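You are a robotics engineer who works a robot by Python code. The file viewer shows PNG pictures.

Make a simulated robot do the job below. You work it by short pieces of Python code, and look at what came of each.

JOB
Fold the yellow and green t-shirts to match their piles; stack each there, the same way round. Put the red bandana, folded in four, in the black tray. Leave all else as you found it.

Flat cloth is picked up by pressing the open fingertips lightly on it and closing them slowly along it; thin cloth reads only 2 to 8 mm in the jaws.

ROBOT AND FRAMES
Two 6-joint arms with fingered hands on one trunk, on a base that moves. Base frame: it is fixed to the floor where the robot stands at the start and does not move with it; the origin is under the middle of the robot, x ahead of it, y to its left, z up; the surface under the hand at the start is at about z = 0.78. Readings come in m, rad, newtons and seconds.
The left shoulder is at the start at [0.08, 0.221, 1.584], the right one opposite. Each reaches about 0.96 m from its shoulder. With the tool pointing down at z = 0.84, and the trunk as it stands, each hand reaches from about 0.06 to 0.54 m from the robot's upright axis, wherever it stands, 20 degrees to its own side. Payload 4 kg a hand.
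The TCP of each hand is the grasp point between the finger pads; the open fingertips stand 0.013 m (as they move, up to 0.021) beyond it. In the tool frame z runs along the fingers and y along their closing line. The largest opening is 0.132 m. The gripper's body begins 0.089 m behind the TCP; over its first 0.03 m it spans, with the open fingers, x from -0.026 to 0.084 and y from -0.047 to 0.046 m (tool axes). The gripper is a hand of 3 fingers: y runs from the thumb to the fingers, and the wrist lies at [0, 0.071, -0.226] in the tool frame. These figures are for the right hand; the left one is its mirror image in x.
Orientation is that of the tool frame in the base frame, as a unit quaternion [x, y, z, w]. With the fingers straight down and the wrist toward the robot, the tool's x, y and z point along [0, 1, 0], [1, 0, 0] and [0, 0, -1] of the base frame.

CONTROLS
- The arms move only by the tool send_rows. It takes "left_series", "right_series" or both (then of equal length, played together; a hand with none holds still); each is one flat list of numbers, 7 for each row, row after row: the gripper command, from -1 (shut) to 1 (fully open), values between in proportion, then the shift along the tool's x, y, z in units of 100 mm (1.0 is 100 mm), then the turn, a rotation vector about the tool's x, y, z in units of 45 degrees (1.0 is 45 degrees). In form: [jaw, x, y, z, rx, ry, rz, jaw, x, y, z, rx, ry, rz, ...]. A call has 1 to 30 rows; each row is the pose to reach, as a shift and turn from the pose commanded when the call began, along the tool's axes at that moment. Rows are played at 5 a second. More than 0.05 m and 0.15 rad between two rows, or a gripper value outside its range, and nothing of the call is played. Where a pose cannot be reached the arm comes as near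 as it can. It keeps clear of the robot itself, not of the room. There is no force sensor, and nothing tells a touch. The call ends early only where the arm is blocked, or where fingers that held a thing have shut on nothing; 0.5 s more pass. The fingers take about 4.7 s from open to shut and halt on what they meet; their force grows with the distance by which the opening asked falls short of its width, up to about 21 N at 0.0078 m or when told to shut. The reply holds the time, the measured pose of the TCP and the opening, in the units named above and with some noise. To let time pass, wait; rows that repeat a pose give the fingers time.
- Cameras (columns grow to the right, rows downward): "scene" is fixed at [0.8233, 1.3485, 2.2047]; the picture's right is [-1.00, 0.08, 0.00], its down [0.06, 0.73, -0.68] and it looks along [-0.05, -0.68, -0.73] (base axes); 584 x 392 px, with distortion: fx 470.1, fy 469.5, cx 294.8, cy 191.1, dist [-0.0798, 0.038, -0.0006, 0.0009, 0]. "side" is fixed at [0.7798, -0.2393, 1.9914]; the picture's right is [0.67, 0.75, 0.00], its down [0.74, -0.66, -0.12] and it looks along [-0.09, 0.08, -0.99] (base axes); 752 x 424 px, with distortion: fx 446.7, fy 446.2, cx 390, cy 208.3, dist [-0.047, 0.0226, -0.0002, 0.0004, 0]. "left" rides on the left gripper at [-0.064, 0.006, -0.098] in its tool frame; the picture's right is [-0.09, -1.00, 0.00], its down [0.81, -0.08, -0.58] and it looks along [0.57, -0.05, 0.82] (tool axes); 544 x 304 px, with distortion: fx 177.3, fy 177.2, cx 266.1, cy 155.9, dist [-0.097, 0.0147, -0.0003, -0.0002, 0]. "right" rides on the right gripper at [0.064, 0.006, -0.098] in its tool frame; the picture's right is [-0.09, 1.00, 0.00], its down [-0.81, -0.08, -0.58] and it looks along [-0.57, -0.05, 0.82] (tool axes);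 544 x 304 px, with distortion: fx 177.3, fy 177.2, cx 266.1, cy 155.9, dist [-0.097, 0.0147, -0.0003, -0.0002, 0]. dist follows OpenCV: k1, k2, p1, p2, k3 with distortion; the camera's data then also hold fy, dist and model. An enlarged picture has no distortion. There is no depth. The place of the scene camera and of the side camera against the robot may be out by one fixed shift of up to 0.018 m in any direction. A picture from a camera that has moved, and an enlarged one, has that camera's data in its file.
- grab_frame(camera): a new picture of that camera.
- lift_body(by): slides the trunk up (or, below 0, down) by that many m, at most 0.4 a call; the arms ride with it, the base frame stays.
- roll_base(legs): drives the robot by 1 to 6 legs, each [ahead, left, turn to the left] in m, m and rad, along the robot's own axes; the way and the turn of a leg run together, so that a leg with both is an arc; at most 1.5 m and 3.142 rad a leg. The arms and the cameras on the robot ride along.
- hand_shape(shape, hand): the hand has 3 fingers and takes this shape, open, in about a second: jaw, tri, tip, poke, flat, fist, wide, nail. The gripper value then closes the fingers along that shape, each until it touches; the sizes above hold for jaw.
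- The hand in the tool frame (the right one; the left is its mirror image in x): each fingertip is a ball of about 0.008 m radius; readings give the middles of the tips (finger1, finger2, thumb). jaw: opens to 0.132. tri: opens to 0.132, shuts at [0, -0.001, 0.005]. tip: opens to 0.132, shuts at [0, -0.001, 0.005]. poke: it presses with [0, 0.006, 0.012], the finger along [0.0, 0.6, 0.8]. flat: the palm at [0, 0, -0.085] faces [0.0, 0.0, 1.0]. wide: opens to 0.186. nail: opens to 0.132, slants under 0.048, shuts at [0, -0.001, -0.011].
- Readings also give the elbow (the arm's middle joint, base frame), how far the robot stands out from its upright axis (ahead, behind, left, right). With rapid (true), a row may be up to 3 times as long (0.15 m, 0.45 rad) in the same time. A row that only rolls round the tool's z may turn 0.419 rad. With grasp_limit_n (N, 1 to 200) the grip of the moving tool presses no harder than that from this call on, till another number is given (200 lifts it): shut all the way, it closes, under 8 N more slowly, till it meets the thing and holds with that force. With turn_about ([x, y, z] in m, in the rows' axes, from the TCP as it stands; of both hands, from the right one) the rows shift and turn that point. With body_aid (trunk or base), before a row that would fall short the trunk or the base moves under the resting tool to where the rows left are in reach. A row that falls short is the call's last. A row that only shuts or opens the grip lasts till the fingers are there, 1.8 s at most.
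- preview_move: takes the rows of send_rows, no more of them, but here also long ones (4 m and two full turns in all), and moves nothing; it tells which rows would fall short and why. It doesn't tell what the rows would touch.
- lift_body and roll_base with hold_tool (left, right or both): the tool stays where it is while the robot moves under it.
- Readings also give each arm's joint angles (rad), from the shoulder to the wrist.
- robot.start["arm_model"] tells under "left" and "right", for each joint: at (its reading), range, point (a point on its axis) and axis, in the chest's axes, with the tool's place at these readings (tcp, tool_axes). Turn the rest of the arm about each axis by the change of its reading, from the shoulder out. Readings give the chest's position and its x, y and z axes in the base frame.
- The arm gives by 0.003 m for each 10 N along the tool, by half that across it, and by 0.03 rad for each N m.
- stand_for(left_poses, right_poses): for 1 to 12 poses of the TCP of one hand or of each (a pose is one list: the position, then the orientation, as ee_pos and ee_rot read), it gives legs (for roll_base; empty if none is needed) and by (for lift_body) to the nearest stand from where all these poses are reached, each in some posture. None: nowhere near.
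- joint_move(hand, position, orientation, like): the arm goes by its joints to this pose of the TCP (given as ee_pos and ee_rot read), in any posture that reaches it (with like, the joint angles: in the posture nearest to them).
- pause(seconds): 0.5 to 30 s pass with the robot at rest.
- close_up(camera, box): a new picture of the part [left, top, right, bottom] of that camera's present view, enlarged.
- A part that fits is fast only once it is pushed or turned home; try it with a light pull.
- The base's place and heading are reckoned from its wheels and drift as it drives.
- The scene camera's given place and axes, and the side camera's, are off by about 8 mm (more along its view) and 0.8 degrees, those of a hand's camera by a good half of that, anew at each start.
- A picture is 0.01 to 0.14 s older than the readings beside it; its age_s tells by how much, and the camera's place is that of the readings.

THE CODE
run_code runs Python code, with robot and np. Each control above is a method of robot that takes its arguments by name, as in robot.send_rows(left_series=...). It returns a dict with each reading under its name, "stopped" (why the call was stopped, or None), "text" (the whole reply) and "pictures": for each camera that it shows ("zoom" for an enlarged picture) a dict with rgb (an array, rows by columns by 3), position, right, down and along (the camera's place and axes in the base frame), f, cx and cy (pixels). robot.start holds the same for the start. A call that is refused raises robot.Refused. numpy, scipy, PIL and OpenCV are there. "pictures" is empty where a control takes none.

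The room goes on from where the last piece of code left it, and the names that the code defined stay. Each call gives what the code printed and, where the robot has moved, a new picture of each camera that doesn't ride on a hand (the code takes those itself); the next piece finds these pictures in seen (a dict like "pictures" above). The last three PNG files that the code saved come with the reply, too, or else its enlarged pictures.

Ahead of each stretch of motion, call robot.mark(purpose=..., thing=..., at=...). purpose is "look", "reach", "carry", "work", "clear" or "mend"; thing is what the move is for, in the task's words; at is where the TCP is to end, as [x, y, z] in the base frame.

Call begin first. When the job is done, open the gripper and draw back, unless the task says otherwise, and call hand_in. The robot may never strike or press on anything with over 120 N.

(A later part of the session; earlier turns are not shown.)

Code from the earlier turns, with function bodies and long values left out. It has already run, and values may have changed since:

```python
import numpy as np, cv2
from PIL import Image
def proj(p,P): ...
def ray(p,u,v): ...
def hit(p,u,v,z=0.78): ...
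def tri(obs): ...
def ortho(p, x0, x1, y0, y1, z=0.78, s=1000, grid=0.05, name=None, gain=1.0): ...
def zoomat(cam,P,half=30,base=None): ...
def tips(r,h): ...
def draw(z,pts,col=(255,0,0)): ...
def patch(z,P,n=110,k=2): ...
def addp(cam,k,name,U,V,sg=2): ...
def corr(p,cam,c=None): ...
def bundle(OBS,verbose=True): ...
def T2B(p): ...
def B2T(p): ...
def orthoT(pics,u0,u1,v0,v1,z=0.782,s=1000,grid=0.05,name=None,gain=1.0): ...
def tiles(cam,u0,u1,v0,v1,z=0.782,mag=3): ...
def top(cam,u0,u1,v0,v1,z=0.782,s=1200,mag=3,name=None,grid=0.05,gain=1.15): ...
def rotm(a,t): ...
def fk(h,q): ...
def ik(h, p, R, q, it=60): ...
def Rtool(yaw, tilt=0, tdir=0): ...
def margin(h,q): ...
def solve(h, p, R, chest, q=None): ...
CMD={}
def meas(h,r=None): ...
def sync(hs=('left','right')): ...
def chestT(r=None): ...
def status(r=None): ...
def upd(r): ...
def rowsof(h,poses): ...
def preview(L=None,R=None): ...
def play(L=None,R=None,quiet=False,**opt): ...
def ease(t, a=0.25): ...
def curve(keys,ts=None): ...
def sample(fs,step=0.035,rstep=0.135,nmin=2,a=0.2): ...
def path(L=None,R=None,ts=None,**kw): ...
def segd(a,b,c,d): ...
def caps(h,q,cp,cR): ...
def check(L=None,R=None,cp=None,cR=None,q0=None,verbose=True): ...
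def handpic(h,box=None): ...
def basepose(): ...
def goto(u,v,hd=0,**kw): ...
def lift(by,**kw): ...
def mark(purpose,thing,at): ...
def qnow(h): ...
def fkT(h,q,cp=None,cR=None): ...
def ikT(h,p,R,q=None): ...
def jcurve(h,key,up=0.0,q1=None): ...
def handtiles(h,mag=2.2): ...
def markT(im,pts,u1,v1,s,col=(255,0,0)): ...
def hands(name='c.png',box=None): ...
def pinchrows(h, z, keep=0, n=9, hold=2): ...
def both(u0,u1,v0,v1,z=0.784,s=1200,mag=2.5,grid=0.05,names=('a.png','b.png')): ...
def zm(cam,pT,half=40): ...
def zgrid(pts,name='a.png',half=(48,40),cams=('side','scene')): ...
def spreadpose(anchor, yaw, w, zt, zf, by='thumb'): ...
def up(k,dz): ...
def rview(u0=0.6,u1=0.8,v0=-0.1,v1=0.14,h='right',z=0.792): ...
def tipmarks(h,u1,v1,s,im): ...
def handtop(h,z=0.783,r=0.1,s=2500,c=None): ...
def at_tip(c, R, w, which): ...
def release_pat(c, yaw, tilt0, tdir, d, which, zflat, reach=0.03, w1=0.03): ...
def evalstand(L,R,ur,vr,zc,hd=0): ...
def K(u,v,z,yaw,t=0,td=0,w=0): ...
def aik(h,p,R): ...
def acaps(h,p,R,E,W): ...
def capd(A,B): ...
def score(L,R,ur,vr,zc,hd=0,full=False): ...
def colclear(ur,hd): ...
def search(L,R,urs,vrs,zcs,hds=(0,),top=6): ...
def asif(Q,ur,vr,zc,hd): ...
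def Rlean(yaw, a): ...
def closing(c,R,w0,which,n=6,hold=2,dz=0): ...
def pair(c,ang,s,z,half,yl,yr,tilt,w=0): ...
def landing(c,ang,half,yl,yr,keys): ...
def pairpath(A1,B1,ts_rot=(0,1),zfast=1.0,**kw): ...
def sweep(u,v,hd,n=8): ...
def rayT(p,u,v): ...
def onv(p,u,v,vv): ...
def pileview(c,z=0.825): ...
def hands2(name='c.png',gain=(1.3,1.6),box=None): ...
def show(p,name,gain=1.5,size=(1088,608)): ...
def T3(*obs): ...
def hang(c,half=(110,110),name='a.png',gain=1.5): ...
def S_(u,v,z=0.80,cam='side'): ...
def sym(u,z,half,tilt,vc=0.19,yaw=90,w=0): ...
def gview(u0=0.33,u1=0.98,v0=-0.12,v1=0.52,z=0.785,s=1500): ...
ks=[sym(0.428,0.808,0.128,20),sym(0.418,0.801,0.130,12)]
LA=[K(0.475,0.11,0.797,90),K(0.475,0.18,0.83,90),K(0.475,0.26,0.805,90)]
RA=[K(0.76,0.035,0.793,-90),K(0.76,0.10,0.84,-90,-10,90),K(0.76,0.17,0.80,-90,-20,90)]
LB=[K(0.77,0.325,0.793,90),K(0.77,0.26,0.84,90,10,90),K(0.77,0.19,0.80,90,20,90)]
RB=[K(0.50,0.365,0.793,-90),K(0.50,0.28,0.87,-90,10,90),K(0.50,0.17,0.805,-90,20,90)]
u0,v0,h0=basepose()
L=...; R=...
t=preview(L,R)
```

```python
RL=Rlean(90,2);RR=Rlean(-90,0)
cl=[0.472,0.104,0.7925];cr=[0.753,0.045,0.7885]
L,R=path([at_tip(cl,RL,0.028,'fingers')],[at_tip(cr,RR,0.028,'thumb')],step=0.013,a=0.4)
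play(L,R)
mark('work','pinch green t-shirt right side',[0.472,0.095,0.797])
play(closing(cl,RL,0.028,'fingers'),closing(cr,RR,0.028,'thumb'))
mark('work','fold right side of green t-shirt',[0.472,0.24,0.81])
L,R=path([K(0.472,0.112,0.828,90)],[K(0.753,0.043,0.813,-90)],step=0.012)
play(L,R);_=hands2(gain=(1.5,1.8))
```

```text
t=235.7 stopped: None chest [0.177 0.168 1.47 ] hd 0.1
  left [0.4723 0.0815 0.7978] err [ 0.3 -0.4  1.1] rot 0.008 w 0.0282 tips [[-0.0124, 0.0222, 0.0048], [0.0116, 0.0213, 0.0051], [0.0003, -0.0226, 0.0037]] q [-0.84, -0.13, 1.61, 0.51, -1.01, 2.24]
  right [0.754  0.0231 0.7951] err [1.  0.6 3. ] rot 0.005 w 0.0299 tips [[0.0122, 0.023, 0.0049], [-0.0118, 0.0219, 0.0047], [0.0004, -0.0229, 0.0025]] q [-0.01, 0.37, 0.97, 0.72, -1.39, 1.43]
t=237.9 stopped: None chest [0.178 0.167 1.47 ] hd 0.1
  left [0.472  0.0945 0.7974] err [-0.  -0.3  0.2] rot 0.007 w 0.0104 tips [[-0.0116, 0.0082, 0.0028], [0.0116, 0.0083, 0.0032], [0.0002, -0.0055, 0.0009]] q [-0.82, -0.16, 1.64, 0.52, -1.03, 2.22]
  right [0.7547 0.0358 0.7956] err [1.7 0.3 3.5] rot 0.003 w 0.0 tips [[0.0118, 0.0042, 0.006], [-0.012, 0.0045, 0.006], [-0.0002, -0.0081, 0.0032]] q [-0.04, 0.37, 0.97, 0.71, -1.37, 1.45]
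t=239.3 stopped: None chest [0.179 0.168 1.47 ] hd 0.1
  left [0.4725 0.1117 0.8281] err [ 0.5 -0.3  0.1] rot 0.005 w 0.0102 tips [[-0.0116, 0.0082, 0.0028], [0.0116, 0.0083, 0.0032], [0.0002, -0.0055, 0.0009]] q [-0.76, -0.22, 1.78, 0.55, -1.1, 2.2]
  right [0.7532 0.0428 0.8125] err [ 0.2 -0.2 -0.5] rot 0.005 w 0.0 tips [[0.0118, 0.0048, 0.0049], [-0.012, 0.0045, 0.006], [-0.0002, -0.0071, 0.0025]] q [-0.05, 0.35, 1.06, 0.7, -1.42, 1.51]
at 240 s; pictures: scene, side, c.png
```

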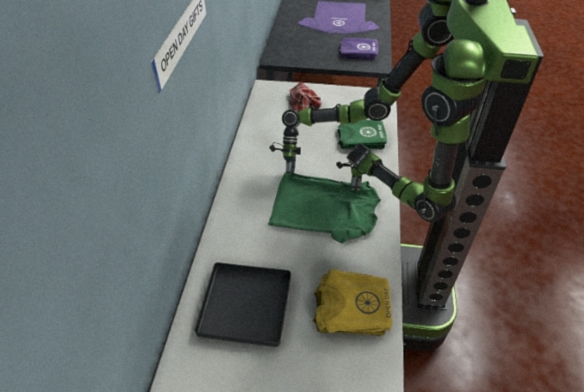

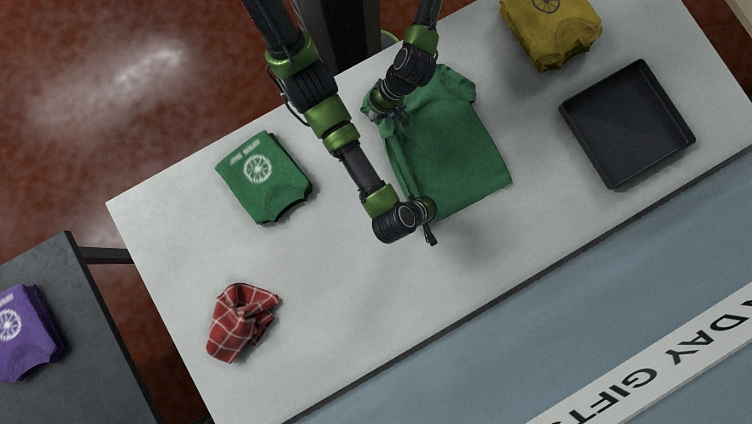

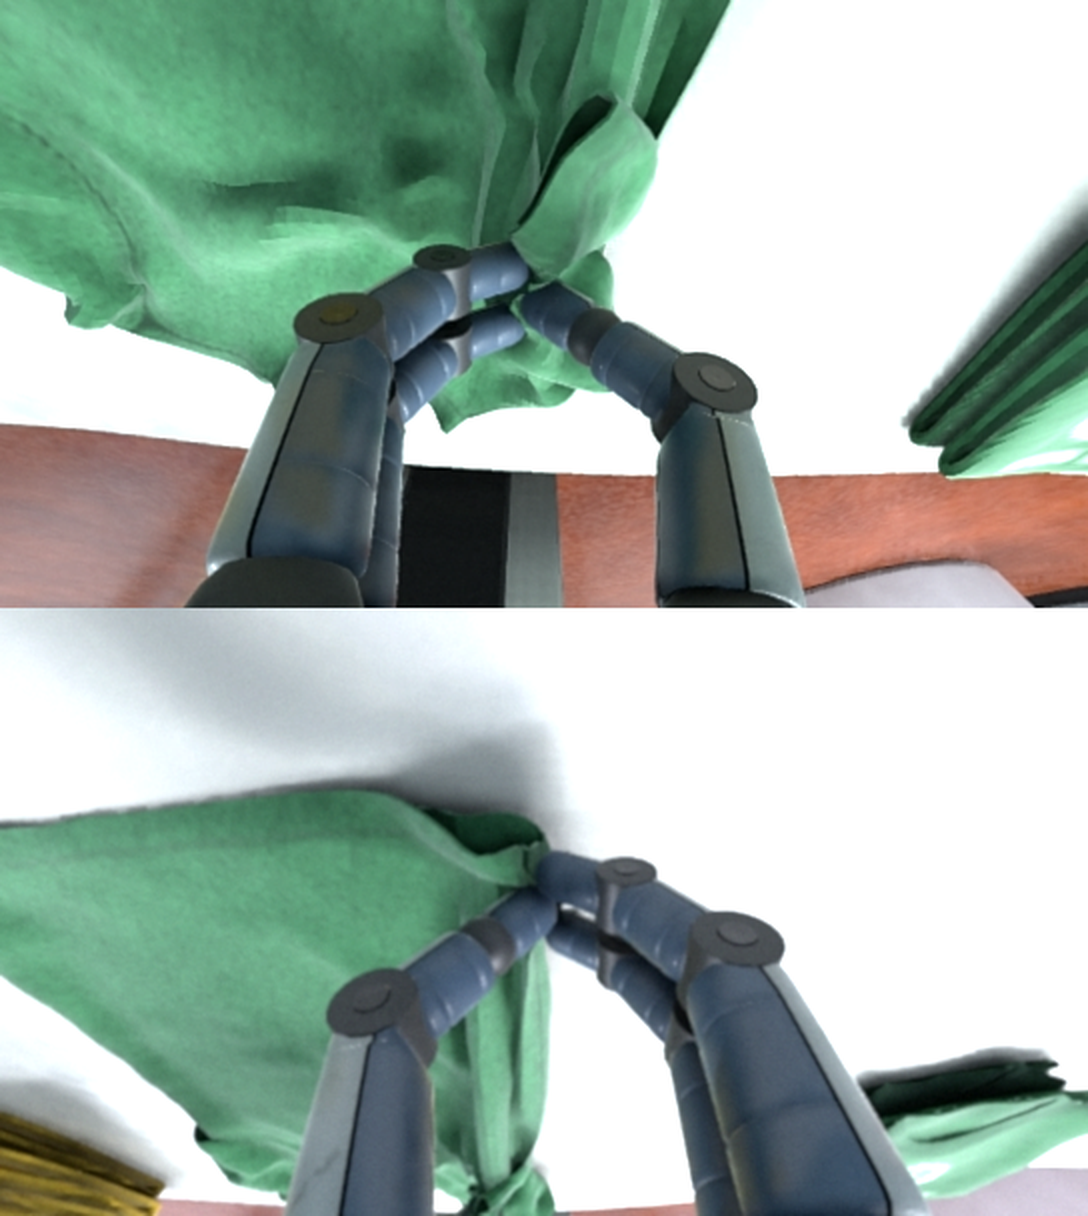

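```python
show(handpic('right',[200,85,340,175]),'c.png',2.0)
zgrid([[0.75,0.05,0.8],[0.47,0.10,0.8]],half=(50,32));im=Image.open('a.png').point(lambda x:min(255,int(x*1.5)));im.save('a.png')
```

```text
at 240 s; pictures: c.png, a.png
```

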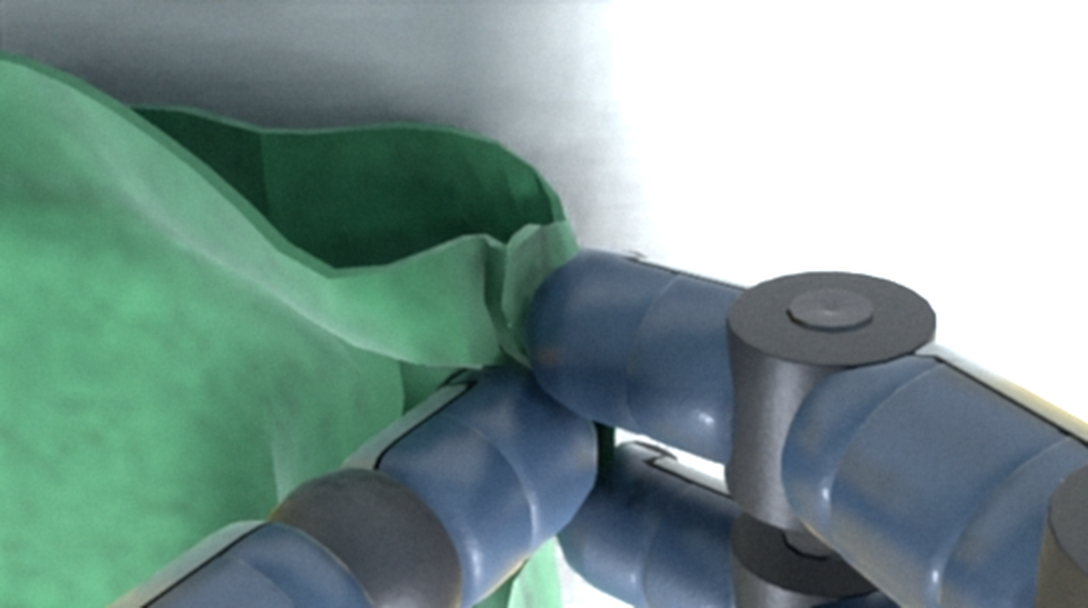

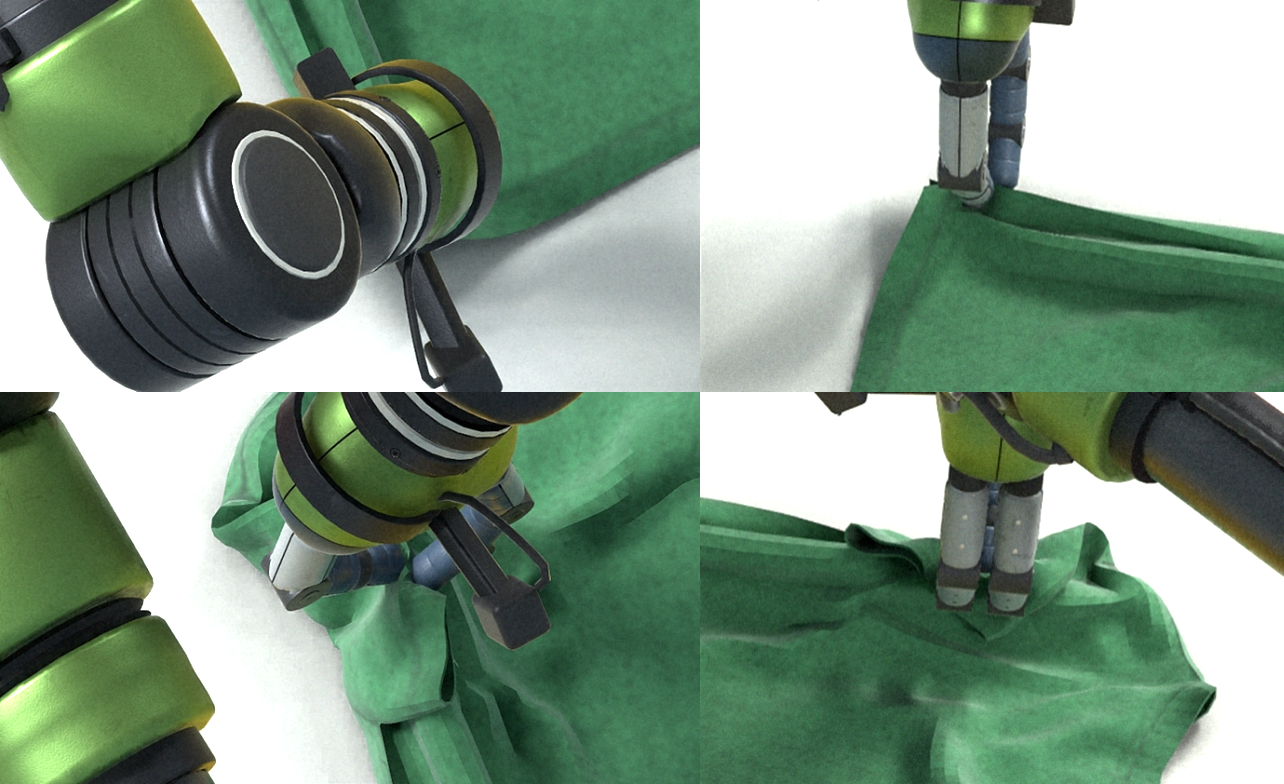

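```python
show(handpic('right',[200,250,300,304]),'c.png',2.2)
show(handpic('left',[190,30,350,130]),'b.png',1.9)
top('scene',0.33,0.86,-0.05,0.43,z=0.785,s=1700,mag=4,name='a.png',gain=1.7,grid=0.025);None
```

```text
at 240 s; pictures: c.png, b.png, a.png
```

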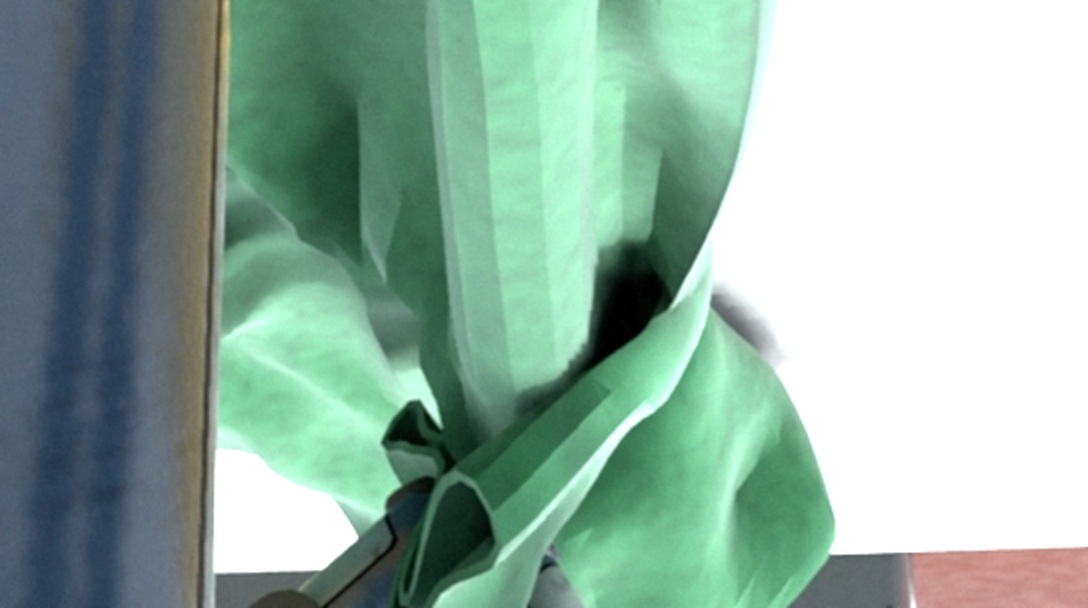

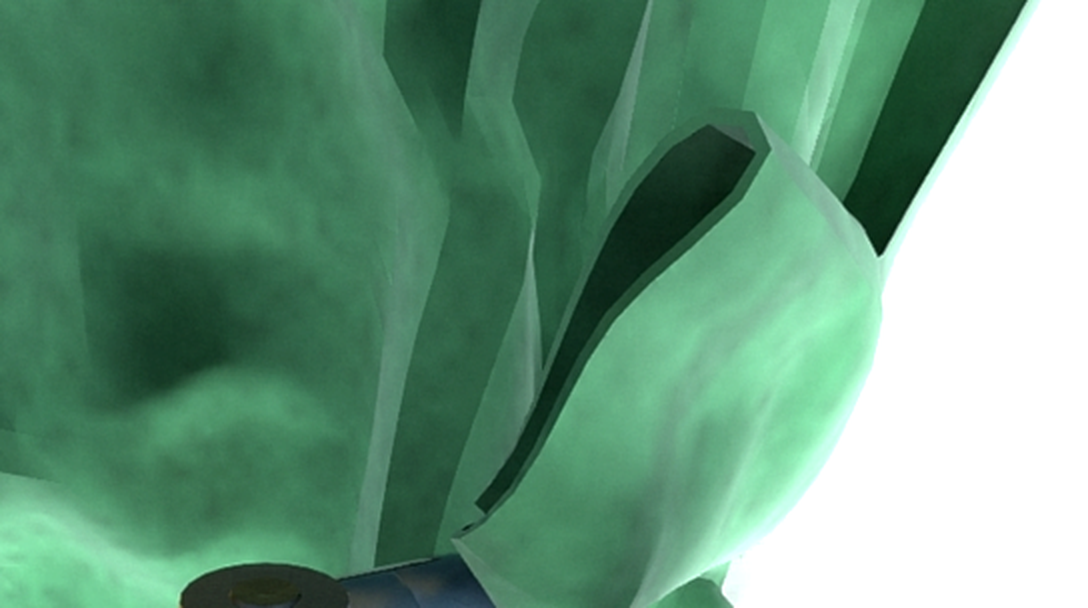

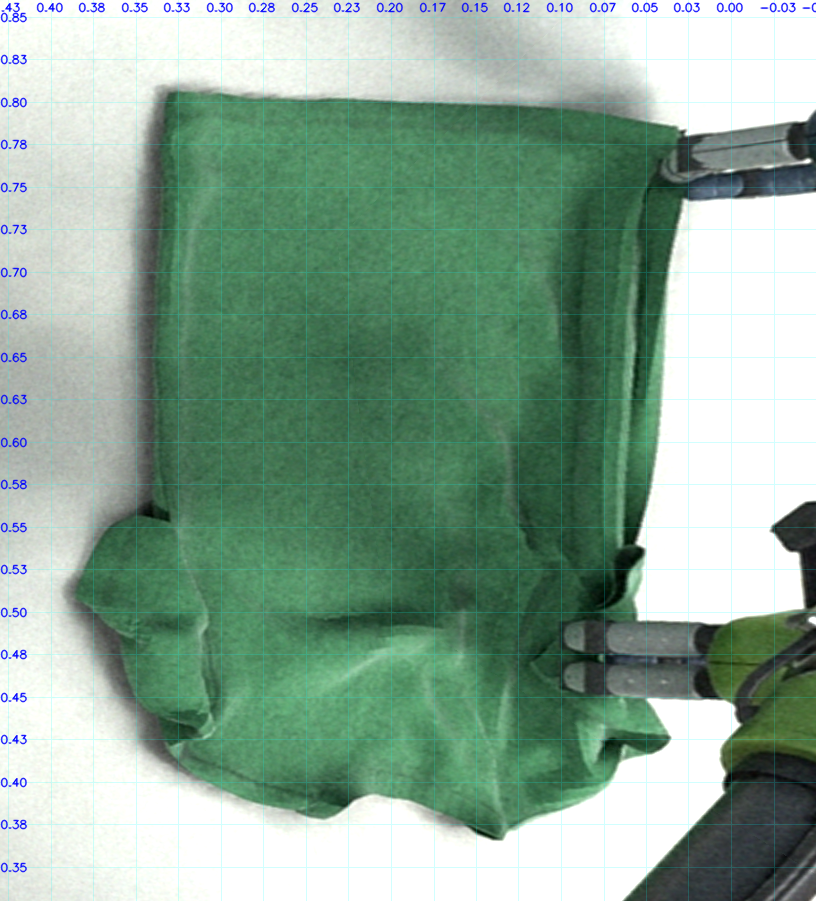

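```python
status()
import inspect
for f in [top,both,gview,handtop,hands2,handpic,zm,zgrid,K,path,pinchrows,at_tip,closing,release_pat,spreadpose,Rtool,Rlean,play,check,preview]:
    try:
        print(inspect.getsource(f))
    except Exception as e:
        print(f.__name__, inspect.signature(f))
gview(0.28,0.90,-0.12,0.48,0.783,1400)
hands2(gain=1.7)
```

```text
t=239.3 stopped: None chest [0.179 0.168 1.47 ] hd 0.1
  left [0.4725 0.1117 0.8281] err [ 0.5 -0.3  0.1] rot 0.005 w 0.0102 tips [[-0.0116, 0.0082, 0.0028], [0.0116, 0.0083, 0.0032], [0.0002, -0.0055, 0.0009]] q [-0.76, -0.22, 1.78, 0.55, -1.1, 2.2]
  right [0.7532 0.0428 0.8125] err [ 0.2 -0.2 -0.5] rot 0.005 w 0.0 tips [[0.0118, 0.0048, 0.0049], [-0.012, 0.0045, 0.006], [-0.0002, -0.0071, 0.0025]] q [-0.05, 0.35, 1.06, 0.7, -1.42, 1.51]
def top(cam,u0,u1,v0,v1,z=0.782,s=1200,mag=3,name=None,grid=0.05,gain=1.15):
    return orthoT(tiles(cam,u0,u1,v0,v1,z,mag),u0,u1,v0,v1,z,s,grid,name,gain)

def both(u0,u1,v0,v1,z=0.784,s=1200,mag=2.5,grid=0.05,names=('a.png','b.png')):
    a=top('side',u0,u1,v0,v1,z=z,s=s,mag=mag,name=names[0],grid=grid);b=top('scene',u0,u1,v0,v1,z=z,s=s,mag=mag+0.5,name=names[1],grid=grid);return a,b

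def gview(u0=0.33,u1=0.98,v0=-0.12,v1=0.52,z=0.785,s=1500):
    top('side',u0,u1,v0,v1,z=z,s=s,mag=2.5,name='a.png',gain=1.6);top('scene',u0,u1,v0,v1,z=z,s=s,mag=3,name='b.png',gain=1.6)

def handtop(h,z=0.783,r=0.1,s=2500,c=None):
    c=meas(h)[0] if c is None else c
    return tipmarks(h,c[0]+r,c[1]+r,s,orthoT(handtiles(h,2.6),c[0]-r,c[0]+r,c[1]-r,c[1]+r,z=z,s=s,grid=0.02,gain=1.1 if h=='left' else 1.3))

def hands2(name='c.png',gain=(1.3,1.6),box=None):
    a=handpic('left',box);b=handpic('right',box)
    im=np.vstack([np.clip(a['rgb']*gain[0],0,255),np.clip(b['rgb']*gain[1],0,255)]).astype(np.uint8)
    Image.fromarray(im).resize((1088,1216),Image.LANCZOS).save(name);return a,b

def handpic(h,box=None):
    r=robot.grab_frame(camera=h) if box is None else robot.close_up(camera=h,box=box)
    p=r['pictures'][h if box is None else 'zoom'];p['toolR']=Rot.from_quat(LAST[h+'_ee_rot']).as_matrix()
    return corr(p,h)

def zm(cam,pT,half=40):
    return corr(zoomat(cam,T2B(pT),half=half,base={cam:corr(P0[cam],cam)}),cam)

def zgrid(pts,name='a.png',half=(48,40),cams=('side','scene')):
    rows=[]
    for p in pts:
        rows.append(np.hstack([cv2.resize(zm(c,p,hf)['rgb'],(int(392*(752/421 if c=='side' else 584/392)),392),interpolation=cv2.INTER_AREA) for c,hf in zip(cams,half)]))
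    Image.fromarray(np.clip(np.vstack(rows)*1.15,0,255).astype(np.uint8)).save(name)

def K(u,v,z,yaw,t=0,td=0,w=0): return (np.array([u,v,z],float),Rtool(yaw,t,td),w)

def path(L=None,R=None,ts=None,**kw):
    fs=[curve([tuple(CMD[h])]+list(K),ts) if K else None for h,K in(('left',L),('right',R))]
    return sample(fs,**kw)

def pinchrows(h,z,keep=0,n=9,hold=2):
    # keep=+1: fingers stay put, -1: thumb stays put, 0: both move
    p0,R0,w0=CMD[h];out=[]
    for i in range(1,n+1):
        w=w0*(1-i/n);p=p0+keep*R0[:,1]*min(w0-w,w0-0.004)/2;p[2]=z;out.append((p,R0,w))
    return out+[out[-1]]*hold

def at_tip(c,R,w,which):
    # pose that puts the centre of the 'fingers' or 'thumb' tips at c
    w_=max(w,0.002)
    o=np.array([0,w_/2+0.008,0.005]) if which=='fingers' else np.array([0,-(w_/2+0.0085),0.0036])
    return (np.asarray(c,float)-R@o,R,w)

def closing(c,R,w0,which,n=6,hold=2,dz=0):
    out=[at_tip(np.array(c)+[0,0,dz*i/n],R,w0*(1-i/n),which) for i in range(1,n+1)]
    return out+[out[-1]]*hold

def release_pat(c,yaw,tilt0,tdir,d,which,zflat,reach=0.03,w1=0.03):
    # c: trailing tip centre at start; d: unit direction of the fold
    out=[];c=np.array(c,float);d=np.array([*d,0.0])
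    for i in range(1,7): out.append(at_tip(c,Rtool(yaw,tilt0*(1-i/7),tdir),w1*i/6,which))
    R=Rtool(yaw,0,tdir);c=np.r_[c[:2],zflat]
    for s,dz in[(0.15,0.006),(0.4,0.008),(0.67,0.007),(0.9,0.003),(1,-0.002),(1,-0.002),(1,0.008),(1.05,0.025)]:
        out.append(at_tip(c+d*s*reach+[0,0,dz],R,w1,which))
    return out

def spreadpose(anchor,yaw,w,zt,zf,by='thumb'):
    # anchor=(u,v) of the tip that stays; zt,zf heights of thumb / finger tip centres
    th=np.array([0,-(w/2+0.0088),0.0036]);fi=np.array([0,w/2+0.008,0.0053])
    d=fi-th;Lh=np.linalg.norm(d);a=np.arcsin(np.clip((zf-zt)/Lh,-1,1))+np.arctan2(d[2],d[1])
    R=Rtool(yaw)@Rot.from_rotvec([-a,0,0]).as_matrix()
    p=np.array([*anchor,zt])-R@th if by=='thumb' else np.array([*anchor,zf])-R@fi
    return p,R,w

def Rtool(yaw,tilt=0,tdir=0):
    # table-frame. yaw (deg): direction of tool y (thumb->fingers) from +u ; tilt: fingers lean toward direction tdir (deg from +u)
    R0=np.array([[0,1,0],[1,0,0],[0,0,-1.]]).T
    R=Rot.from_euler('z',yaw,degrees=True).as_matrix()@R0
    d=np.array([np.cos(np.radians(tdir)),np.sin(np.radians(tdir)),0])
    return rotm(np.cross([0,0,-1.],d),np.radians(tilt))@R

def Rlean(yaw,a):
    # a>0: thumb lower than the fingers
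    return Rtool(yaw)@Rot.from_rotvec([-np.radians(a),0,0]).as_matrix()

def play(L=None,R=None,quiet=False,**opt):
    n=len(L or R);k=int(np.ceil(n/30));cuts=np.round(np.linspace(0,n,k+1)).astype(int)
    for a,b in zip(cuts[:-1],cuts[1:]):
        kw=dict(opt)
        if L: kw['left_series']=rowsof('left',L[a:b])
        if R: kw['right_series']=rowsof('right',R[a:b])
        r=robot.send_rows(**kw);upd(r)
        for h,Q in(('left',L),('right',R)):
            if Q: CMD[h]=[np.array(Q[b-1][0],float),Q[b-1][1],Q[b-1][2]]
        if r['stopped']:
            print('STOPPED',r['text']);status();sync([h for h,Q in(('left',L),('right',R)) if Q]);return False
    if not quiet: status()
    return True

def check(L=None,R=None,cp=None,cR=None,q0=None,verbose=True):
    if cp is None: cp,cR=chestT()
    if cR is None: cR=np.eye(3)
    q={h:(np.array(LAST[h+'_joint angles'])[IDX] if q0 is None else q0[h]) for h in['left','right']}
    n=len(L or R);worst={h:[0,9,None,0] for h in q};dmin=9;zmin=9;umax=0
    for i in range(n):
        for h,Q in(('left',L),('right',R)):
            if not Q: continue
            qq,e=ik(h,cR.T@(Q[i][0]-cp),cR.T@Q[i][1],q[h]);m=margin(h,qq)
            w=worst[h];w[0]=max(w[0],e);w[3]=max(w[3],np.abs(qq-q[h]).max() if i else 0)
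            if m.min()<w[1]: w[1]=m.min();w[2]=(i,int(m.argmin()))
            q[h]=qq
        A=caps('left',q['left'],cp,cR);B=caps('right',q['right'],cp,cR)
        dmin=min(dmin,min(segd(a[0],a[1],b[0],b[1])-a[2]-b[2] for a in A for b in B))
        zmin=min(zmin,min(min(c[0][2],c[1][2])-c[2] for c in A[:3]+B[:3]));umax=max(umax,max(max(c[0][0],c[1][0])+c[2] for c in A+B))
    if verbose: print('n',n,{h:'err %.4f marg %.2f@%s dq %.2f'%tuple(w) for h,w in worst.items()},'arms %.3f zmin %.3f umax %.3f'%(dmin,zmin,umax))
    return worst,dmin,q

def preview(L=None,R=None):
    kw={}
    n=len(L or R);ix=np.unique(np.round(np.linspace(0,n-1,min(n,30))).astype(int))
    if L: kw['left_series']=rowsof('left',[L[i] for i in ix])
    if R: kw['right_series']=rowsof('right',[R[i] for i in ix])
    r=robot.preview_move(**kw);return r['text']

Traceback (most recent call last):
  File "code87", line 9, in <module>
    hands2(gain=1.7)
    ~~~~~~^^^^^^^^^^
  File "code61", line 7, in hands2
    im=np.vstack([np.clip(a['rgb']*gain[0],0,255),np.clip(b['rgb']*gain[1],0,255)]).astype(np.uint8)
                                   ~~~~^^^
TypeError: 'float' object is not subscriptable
at 240 s; pictures: a.png, b.png
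```

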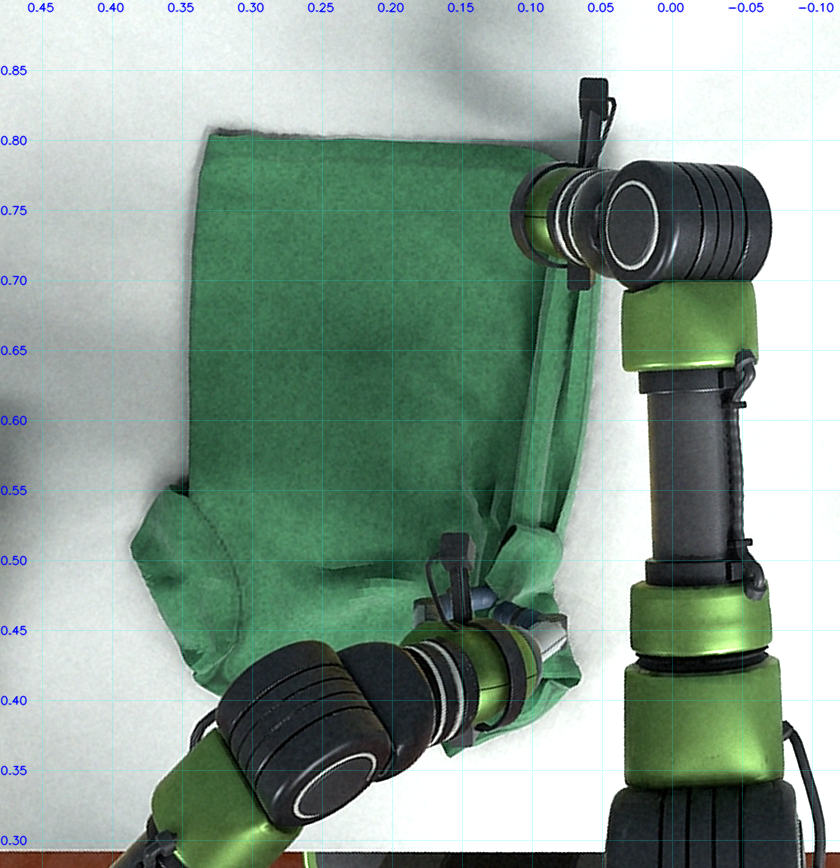

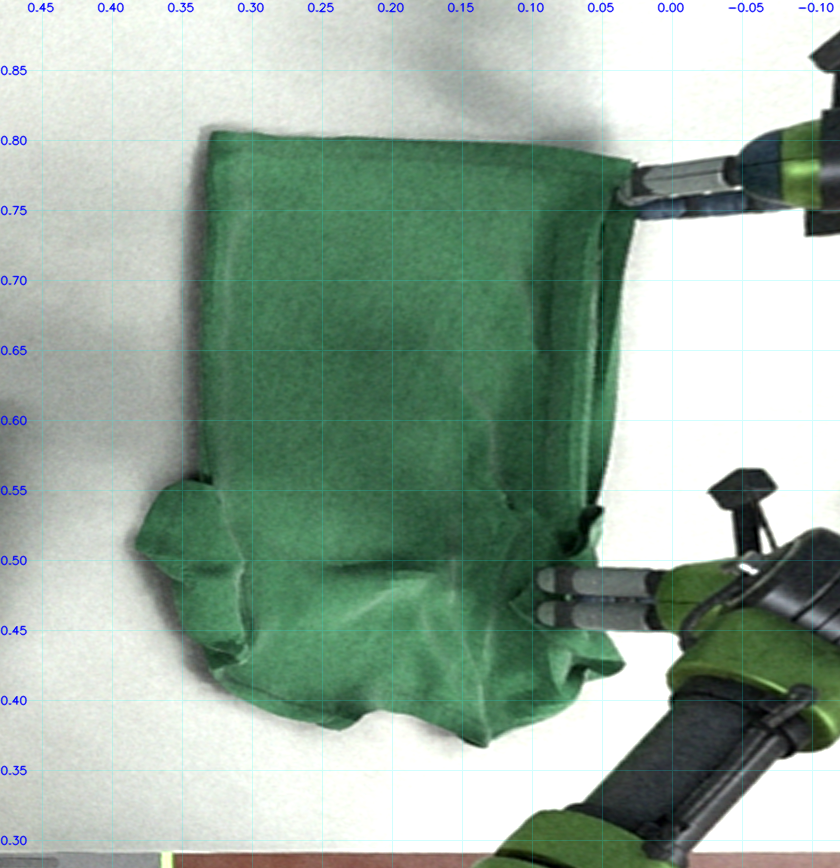

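```python
hands2(gain=(1.7,1.9))
a=zm('scene',[0.47,0.11,0.80],half=35); show(a,'a.png',gain=1.8)
b=zm('side',[0.49,0.11,0.80],half=50); show(b,'b.png',gain=1.8)
```

```text
at 240 s; pictures: c.png, a.png, b.png
```

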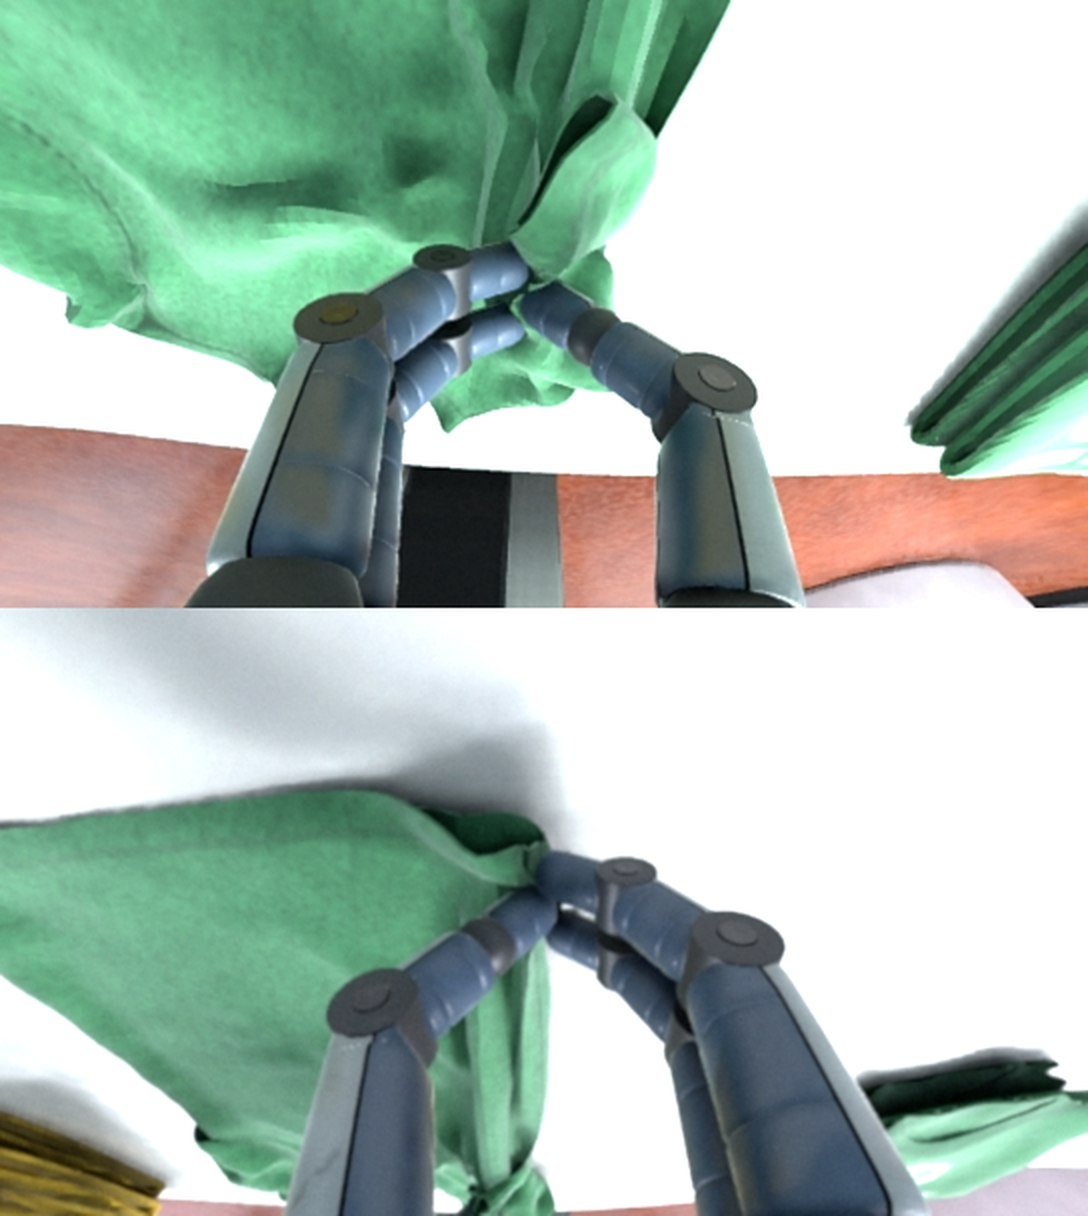

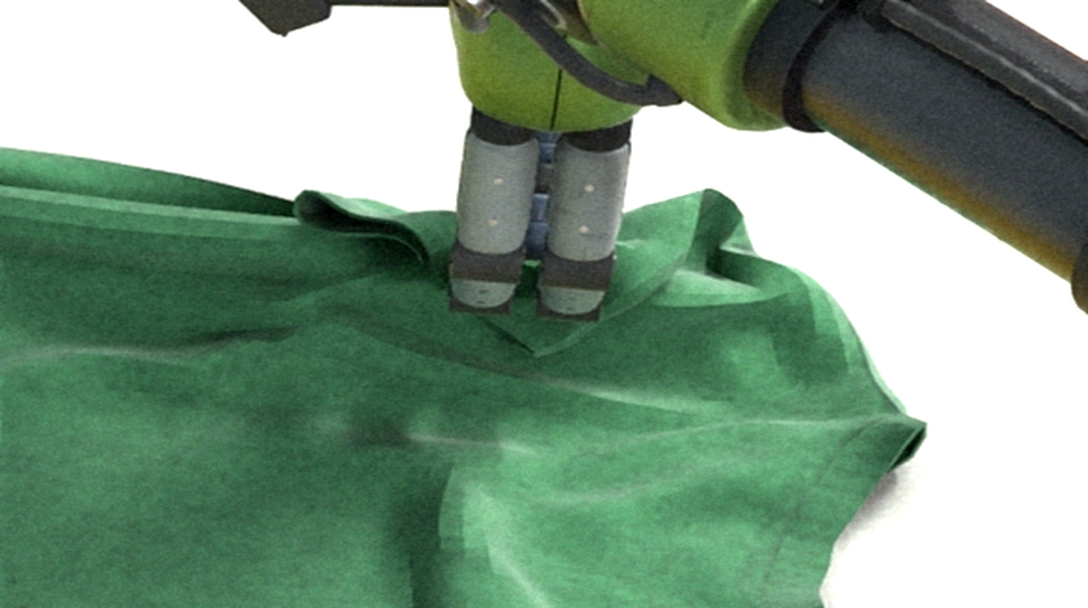

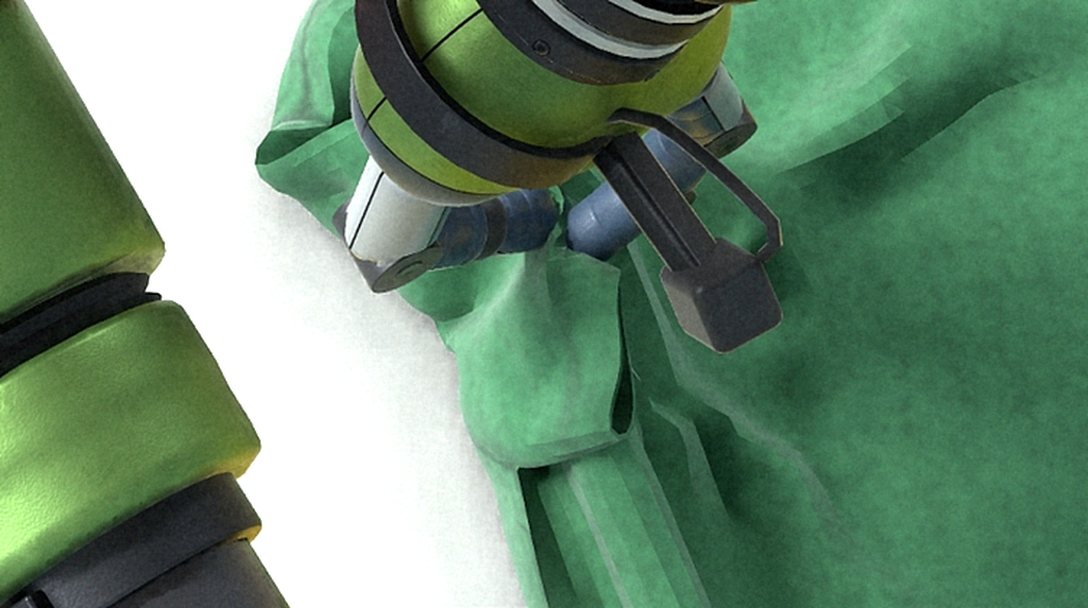

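```python
mark('mend','green t-shirt: set down the doubly caught sleeve and smooth it',[0.46,0.06,0.82])
anc=(0.472,0.104)
k0=spreadpose(anc,90,0.0,0.7985,0.797,by='fingers');print(k0[0])
L,_=path(L=[k0],step=0.012,nmin=4)
for w,zt,zf in[(0.012,0.7975,0.796),(0.02,0.797,0.795),(0.028,0.796,0.794),(0.036,0.795,0.794),(0.044,0.794,0.794),(0.052,0.7935,0.794),(0.060,0.793,0.794),(0.066,0.793,0.794),(0.066,0.793,0.794),(0.066,0.793,0.794)]:
    L.append(spreadpose(anc,90,w,zt,zf,by='fingers'))
e=L[-1]
L+= [(e[0]+[0,0,0.008],e[1],0.066),(e[0]+[-0.004,-0.002,0.02],e[1],0.064),(e[0]+[-0.010,-0.006,0.032],e[1],0.058),(e[0]+[-0.014,-0.009,0.038],e[1],0.052)]
print(L[-1][0]);check(L,None);print(preview(L,None)[:300])
play(L,None)
gview(0.30,0.86,-0.06,0.44,0.785,1500)
hands2(gain=(1.5,1.9))
```

```text
[0.472      0.09593751 0.80220444]
[0.458      0.05384902 0.83596067]
n 18 {'left': 'err 0.0002 marg 0.61@(17, 5) dq 0.04', 'right': 'err 0.0000 marg 9.00@None dq 0.00'} arms 0.048 zmin 0.878 umax 0.838
every row is in reach
left fingertips at the last pose, as now bent (base frame): [[0.473, -0.037, 0.833], [0.449, -0.032, 0.833], [0.458, -0.049, 0.836]]
t=243.7 stopped: None chest [0.179 0.167 1.47 ] hd 0.1
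  left [0.4584 0.0538 0.8365] err [ 0.4 -0.1  0.5] rot 0.006 w 0.0529 tips [[-0.0117, 0.0337, 0.0042], [0.0121, 0.0342, 0.0042], [0.0002, -0.0347, 0.004]] q [-0.93, -0.12, 1.71, 0.44, -1.08, 2.4]
  right [0.7532 0.0427 0.8124] err [ 0.2 -0.3 -0.6] rot 0.005 w 0.0 tips [[0.0118, 0.0048, 0.0049], [-0.012, 0.0045, 0.006], [-0.0002, -0.0071, 0.0025]] q [-0.05, 0.35, 1.06, 0.7, -1.42, 1.51]
at 244 s; pictures: scene, side, a.png, b.png, c.png
```

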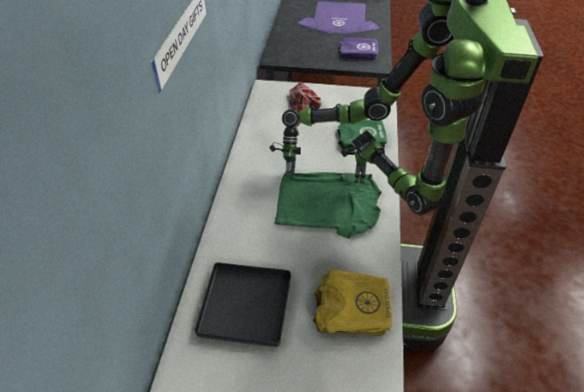

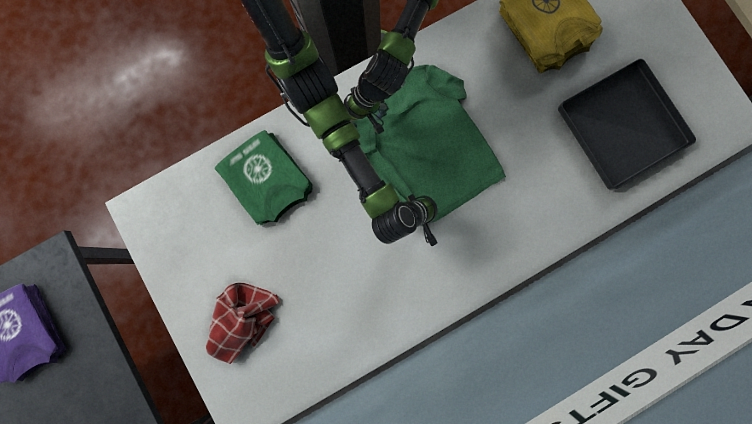

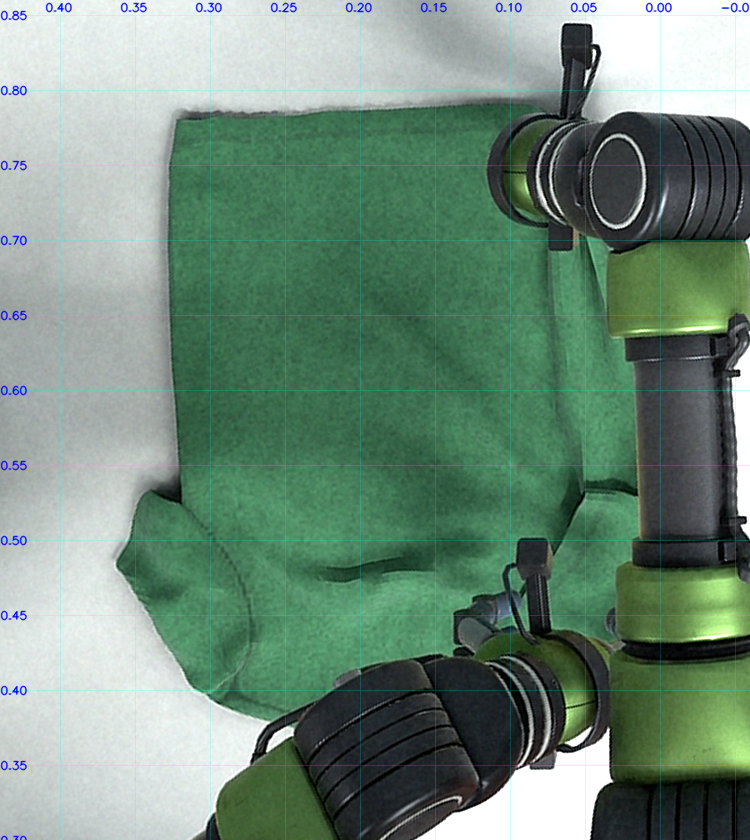

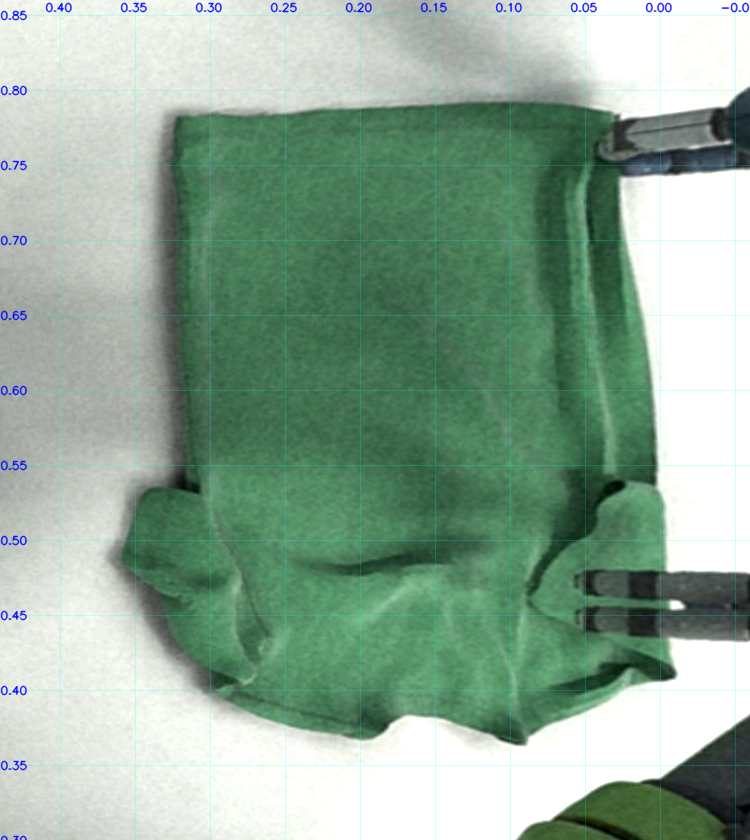

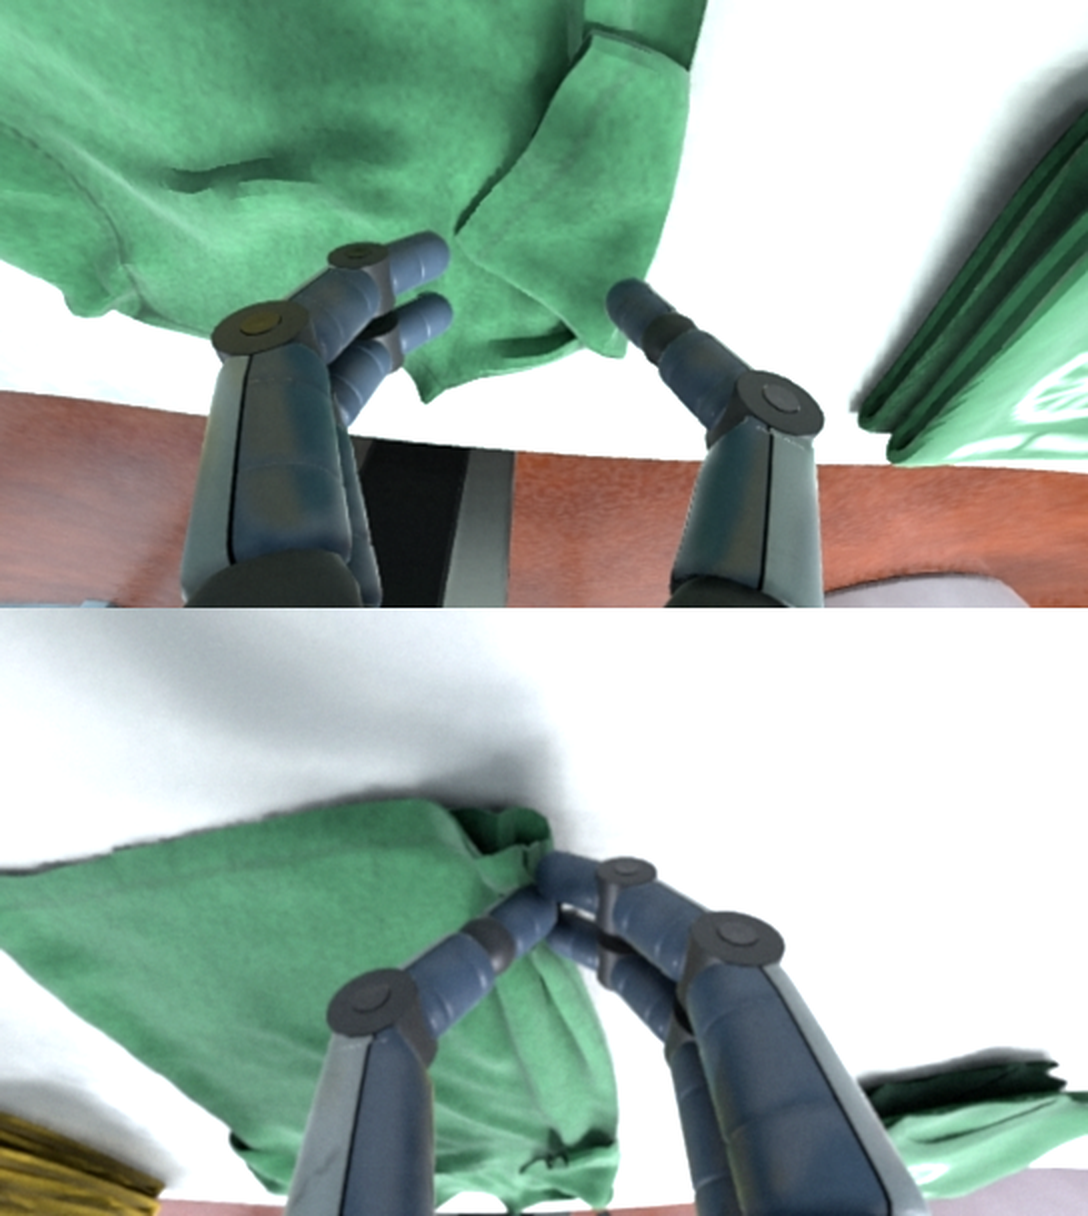

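```python
im=handtop('left',z=0.785,r=0.13,s=3200,c=[0.47,0.08,0.79])
print(type(im))
try: im.save('c.png')
except Exception: Image.fromarray(im).save('c.png')
top('scene',0.34,0.60,-0.05,0.21,z=0.785,s=3200,mag=5,name='b.png',grid=0.02,gain=1.7)
```

```text
<class 'numpy.ndarray'>
at 244 s; pictures: c.png, b.png
```

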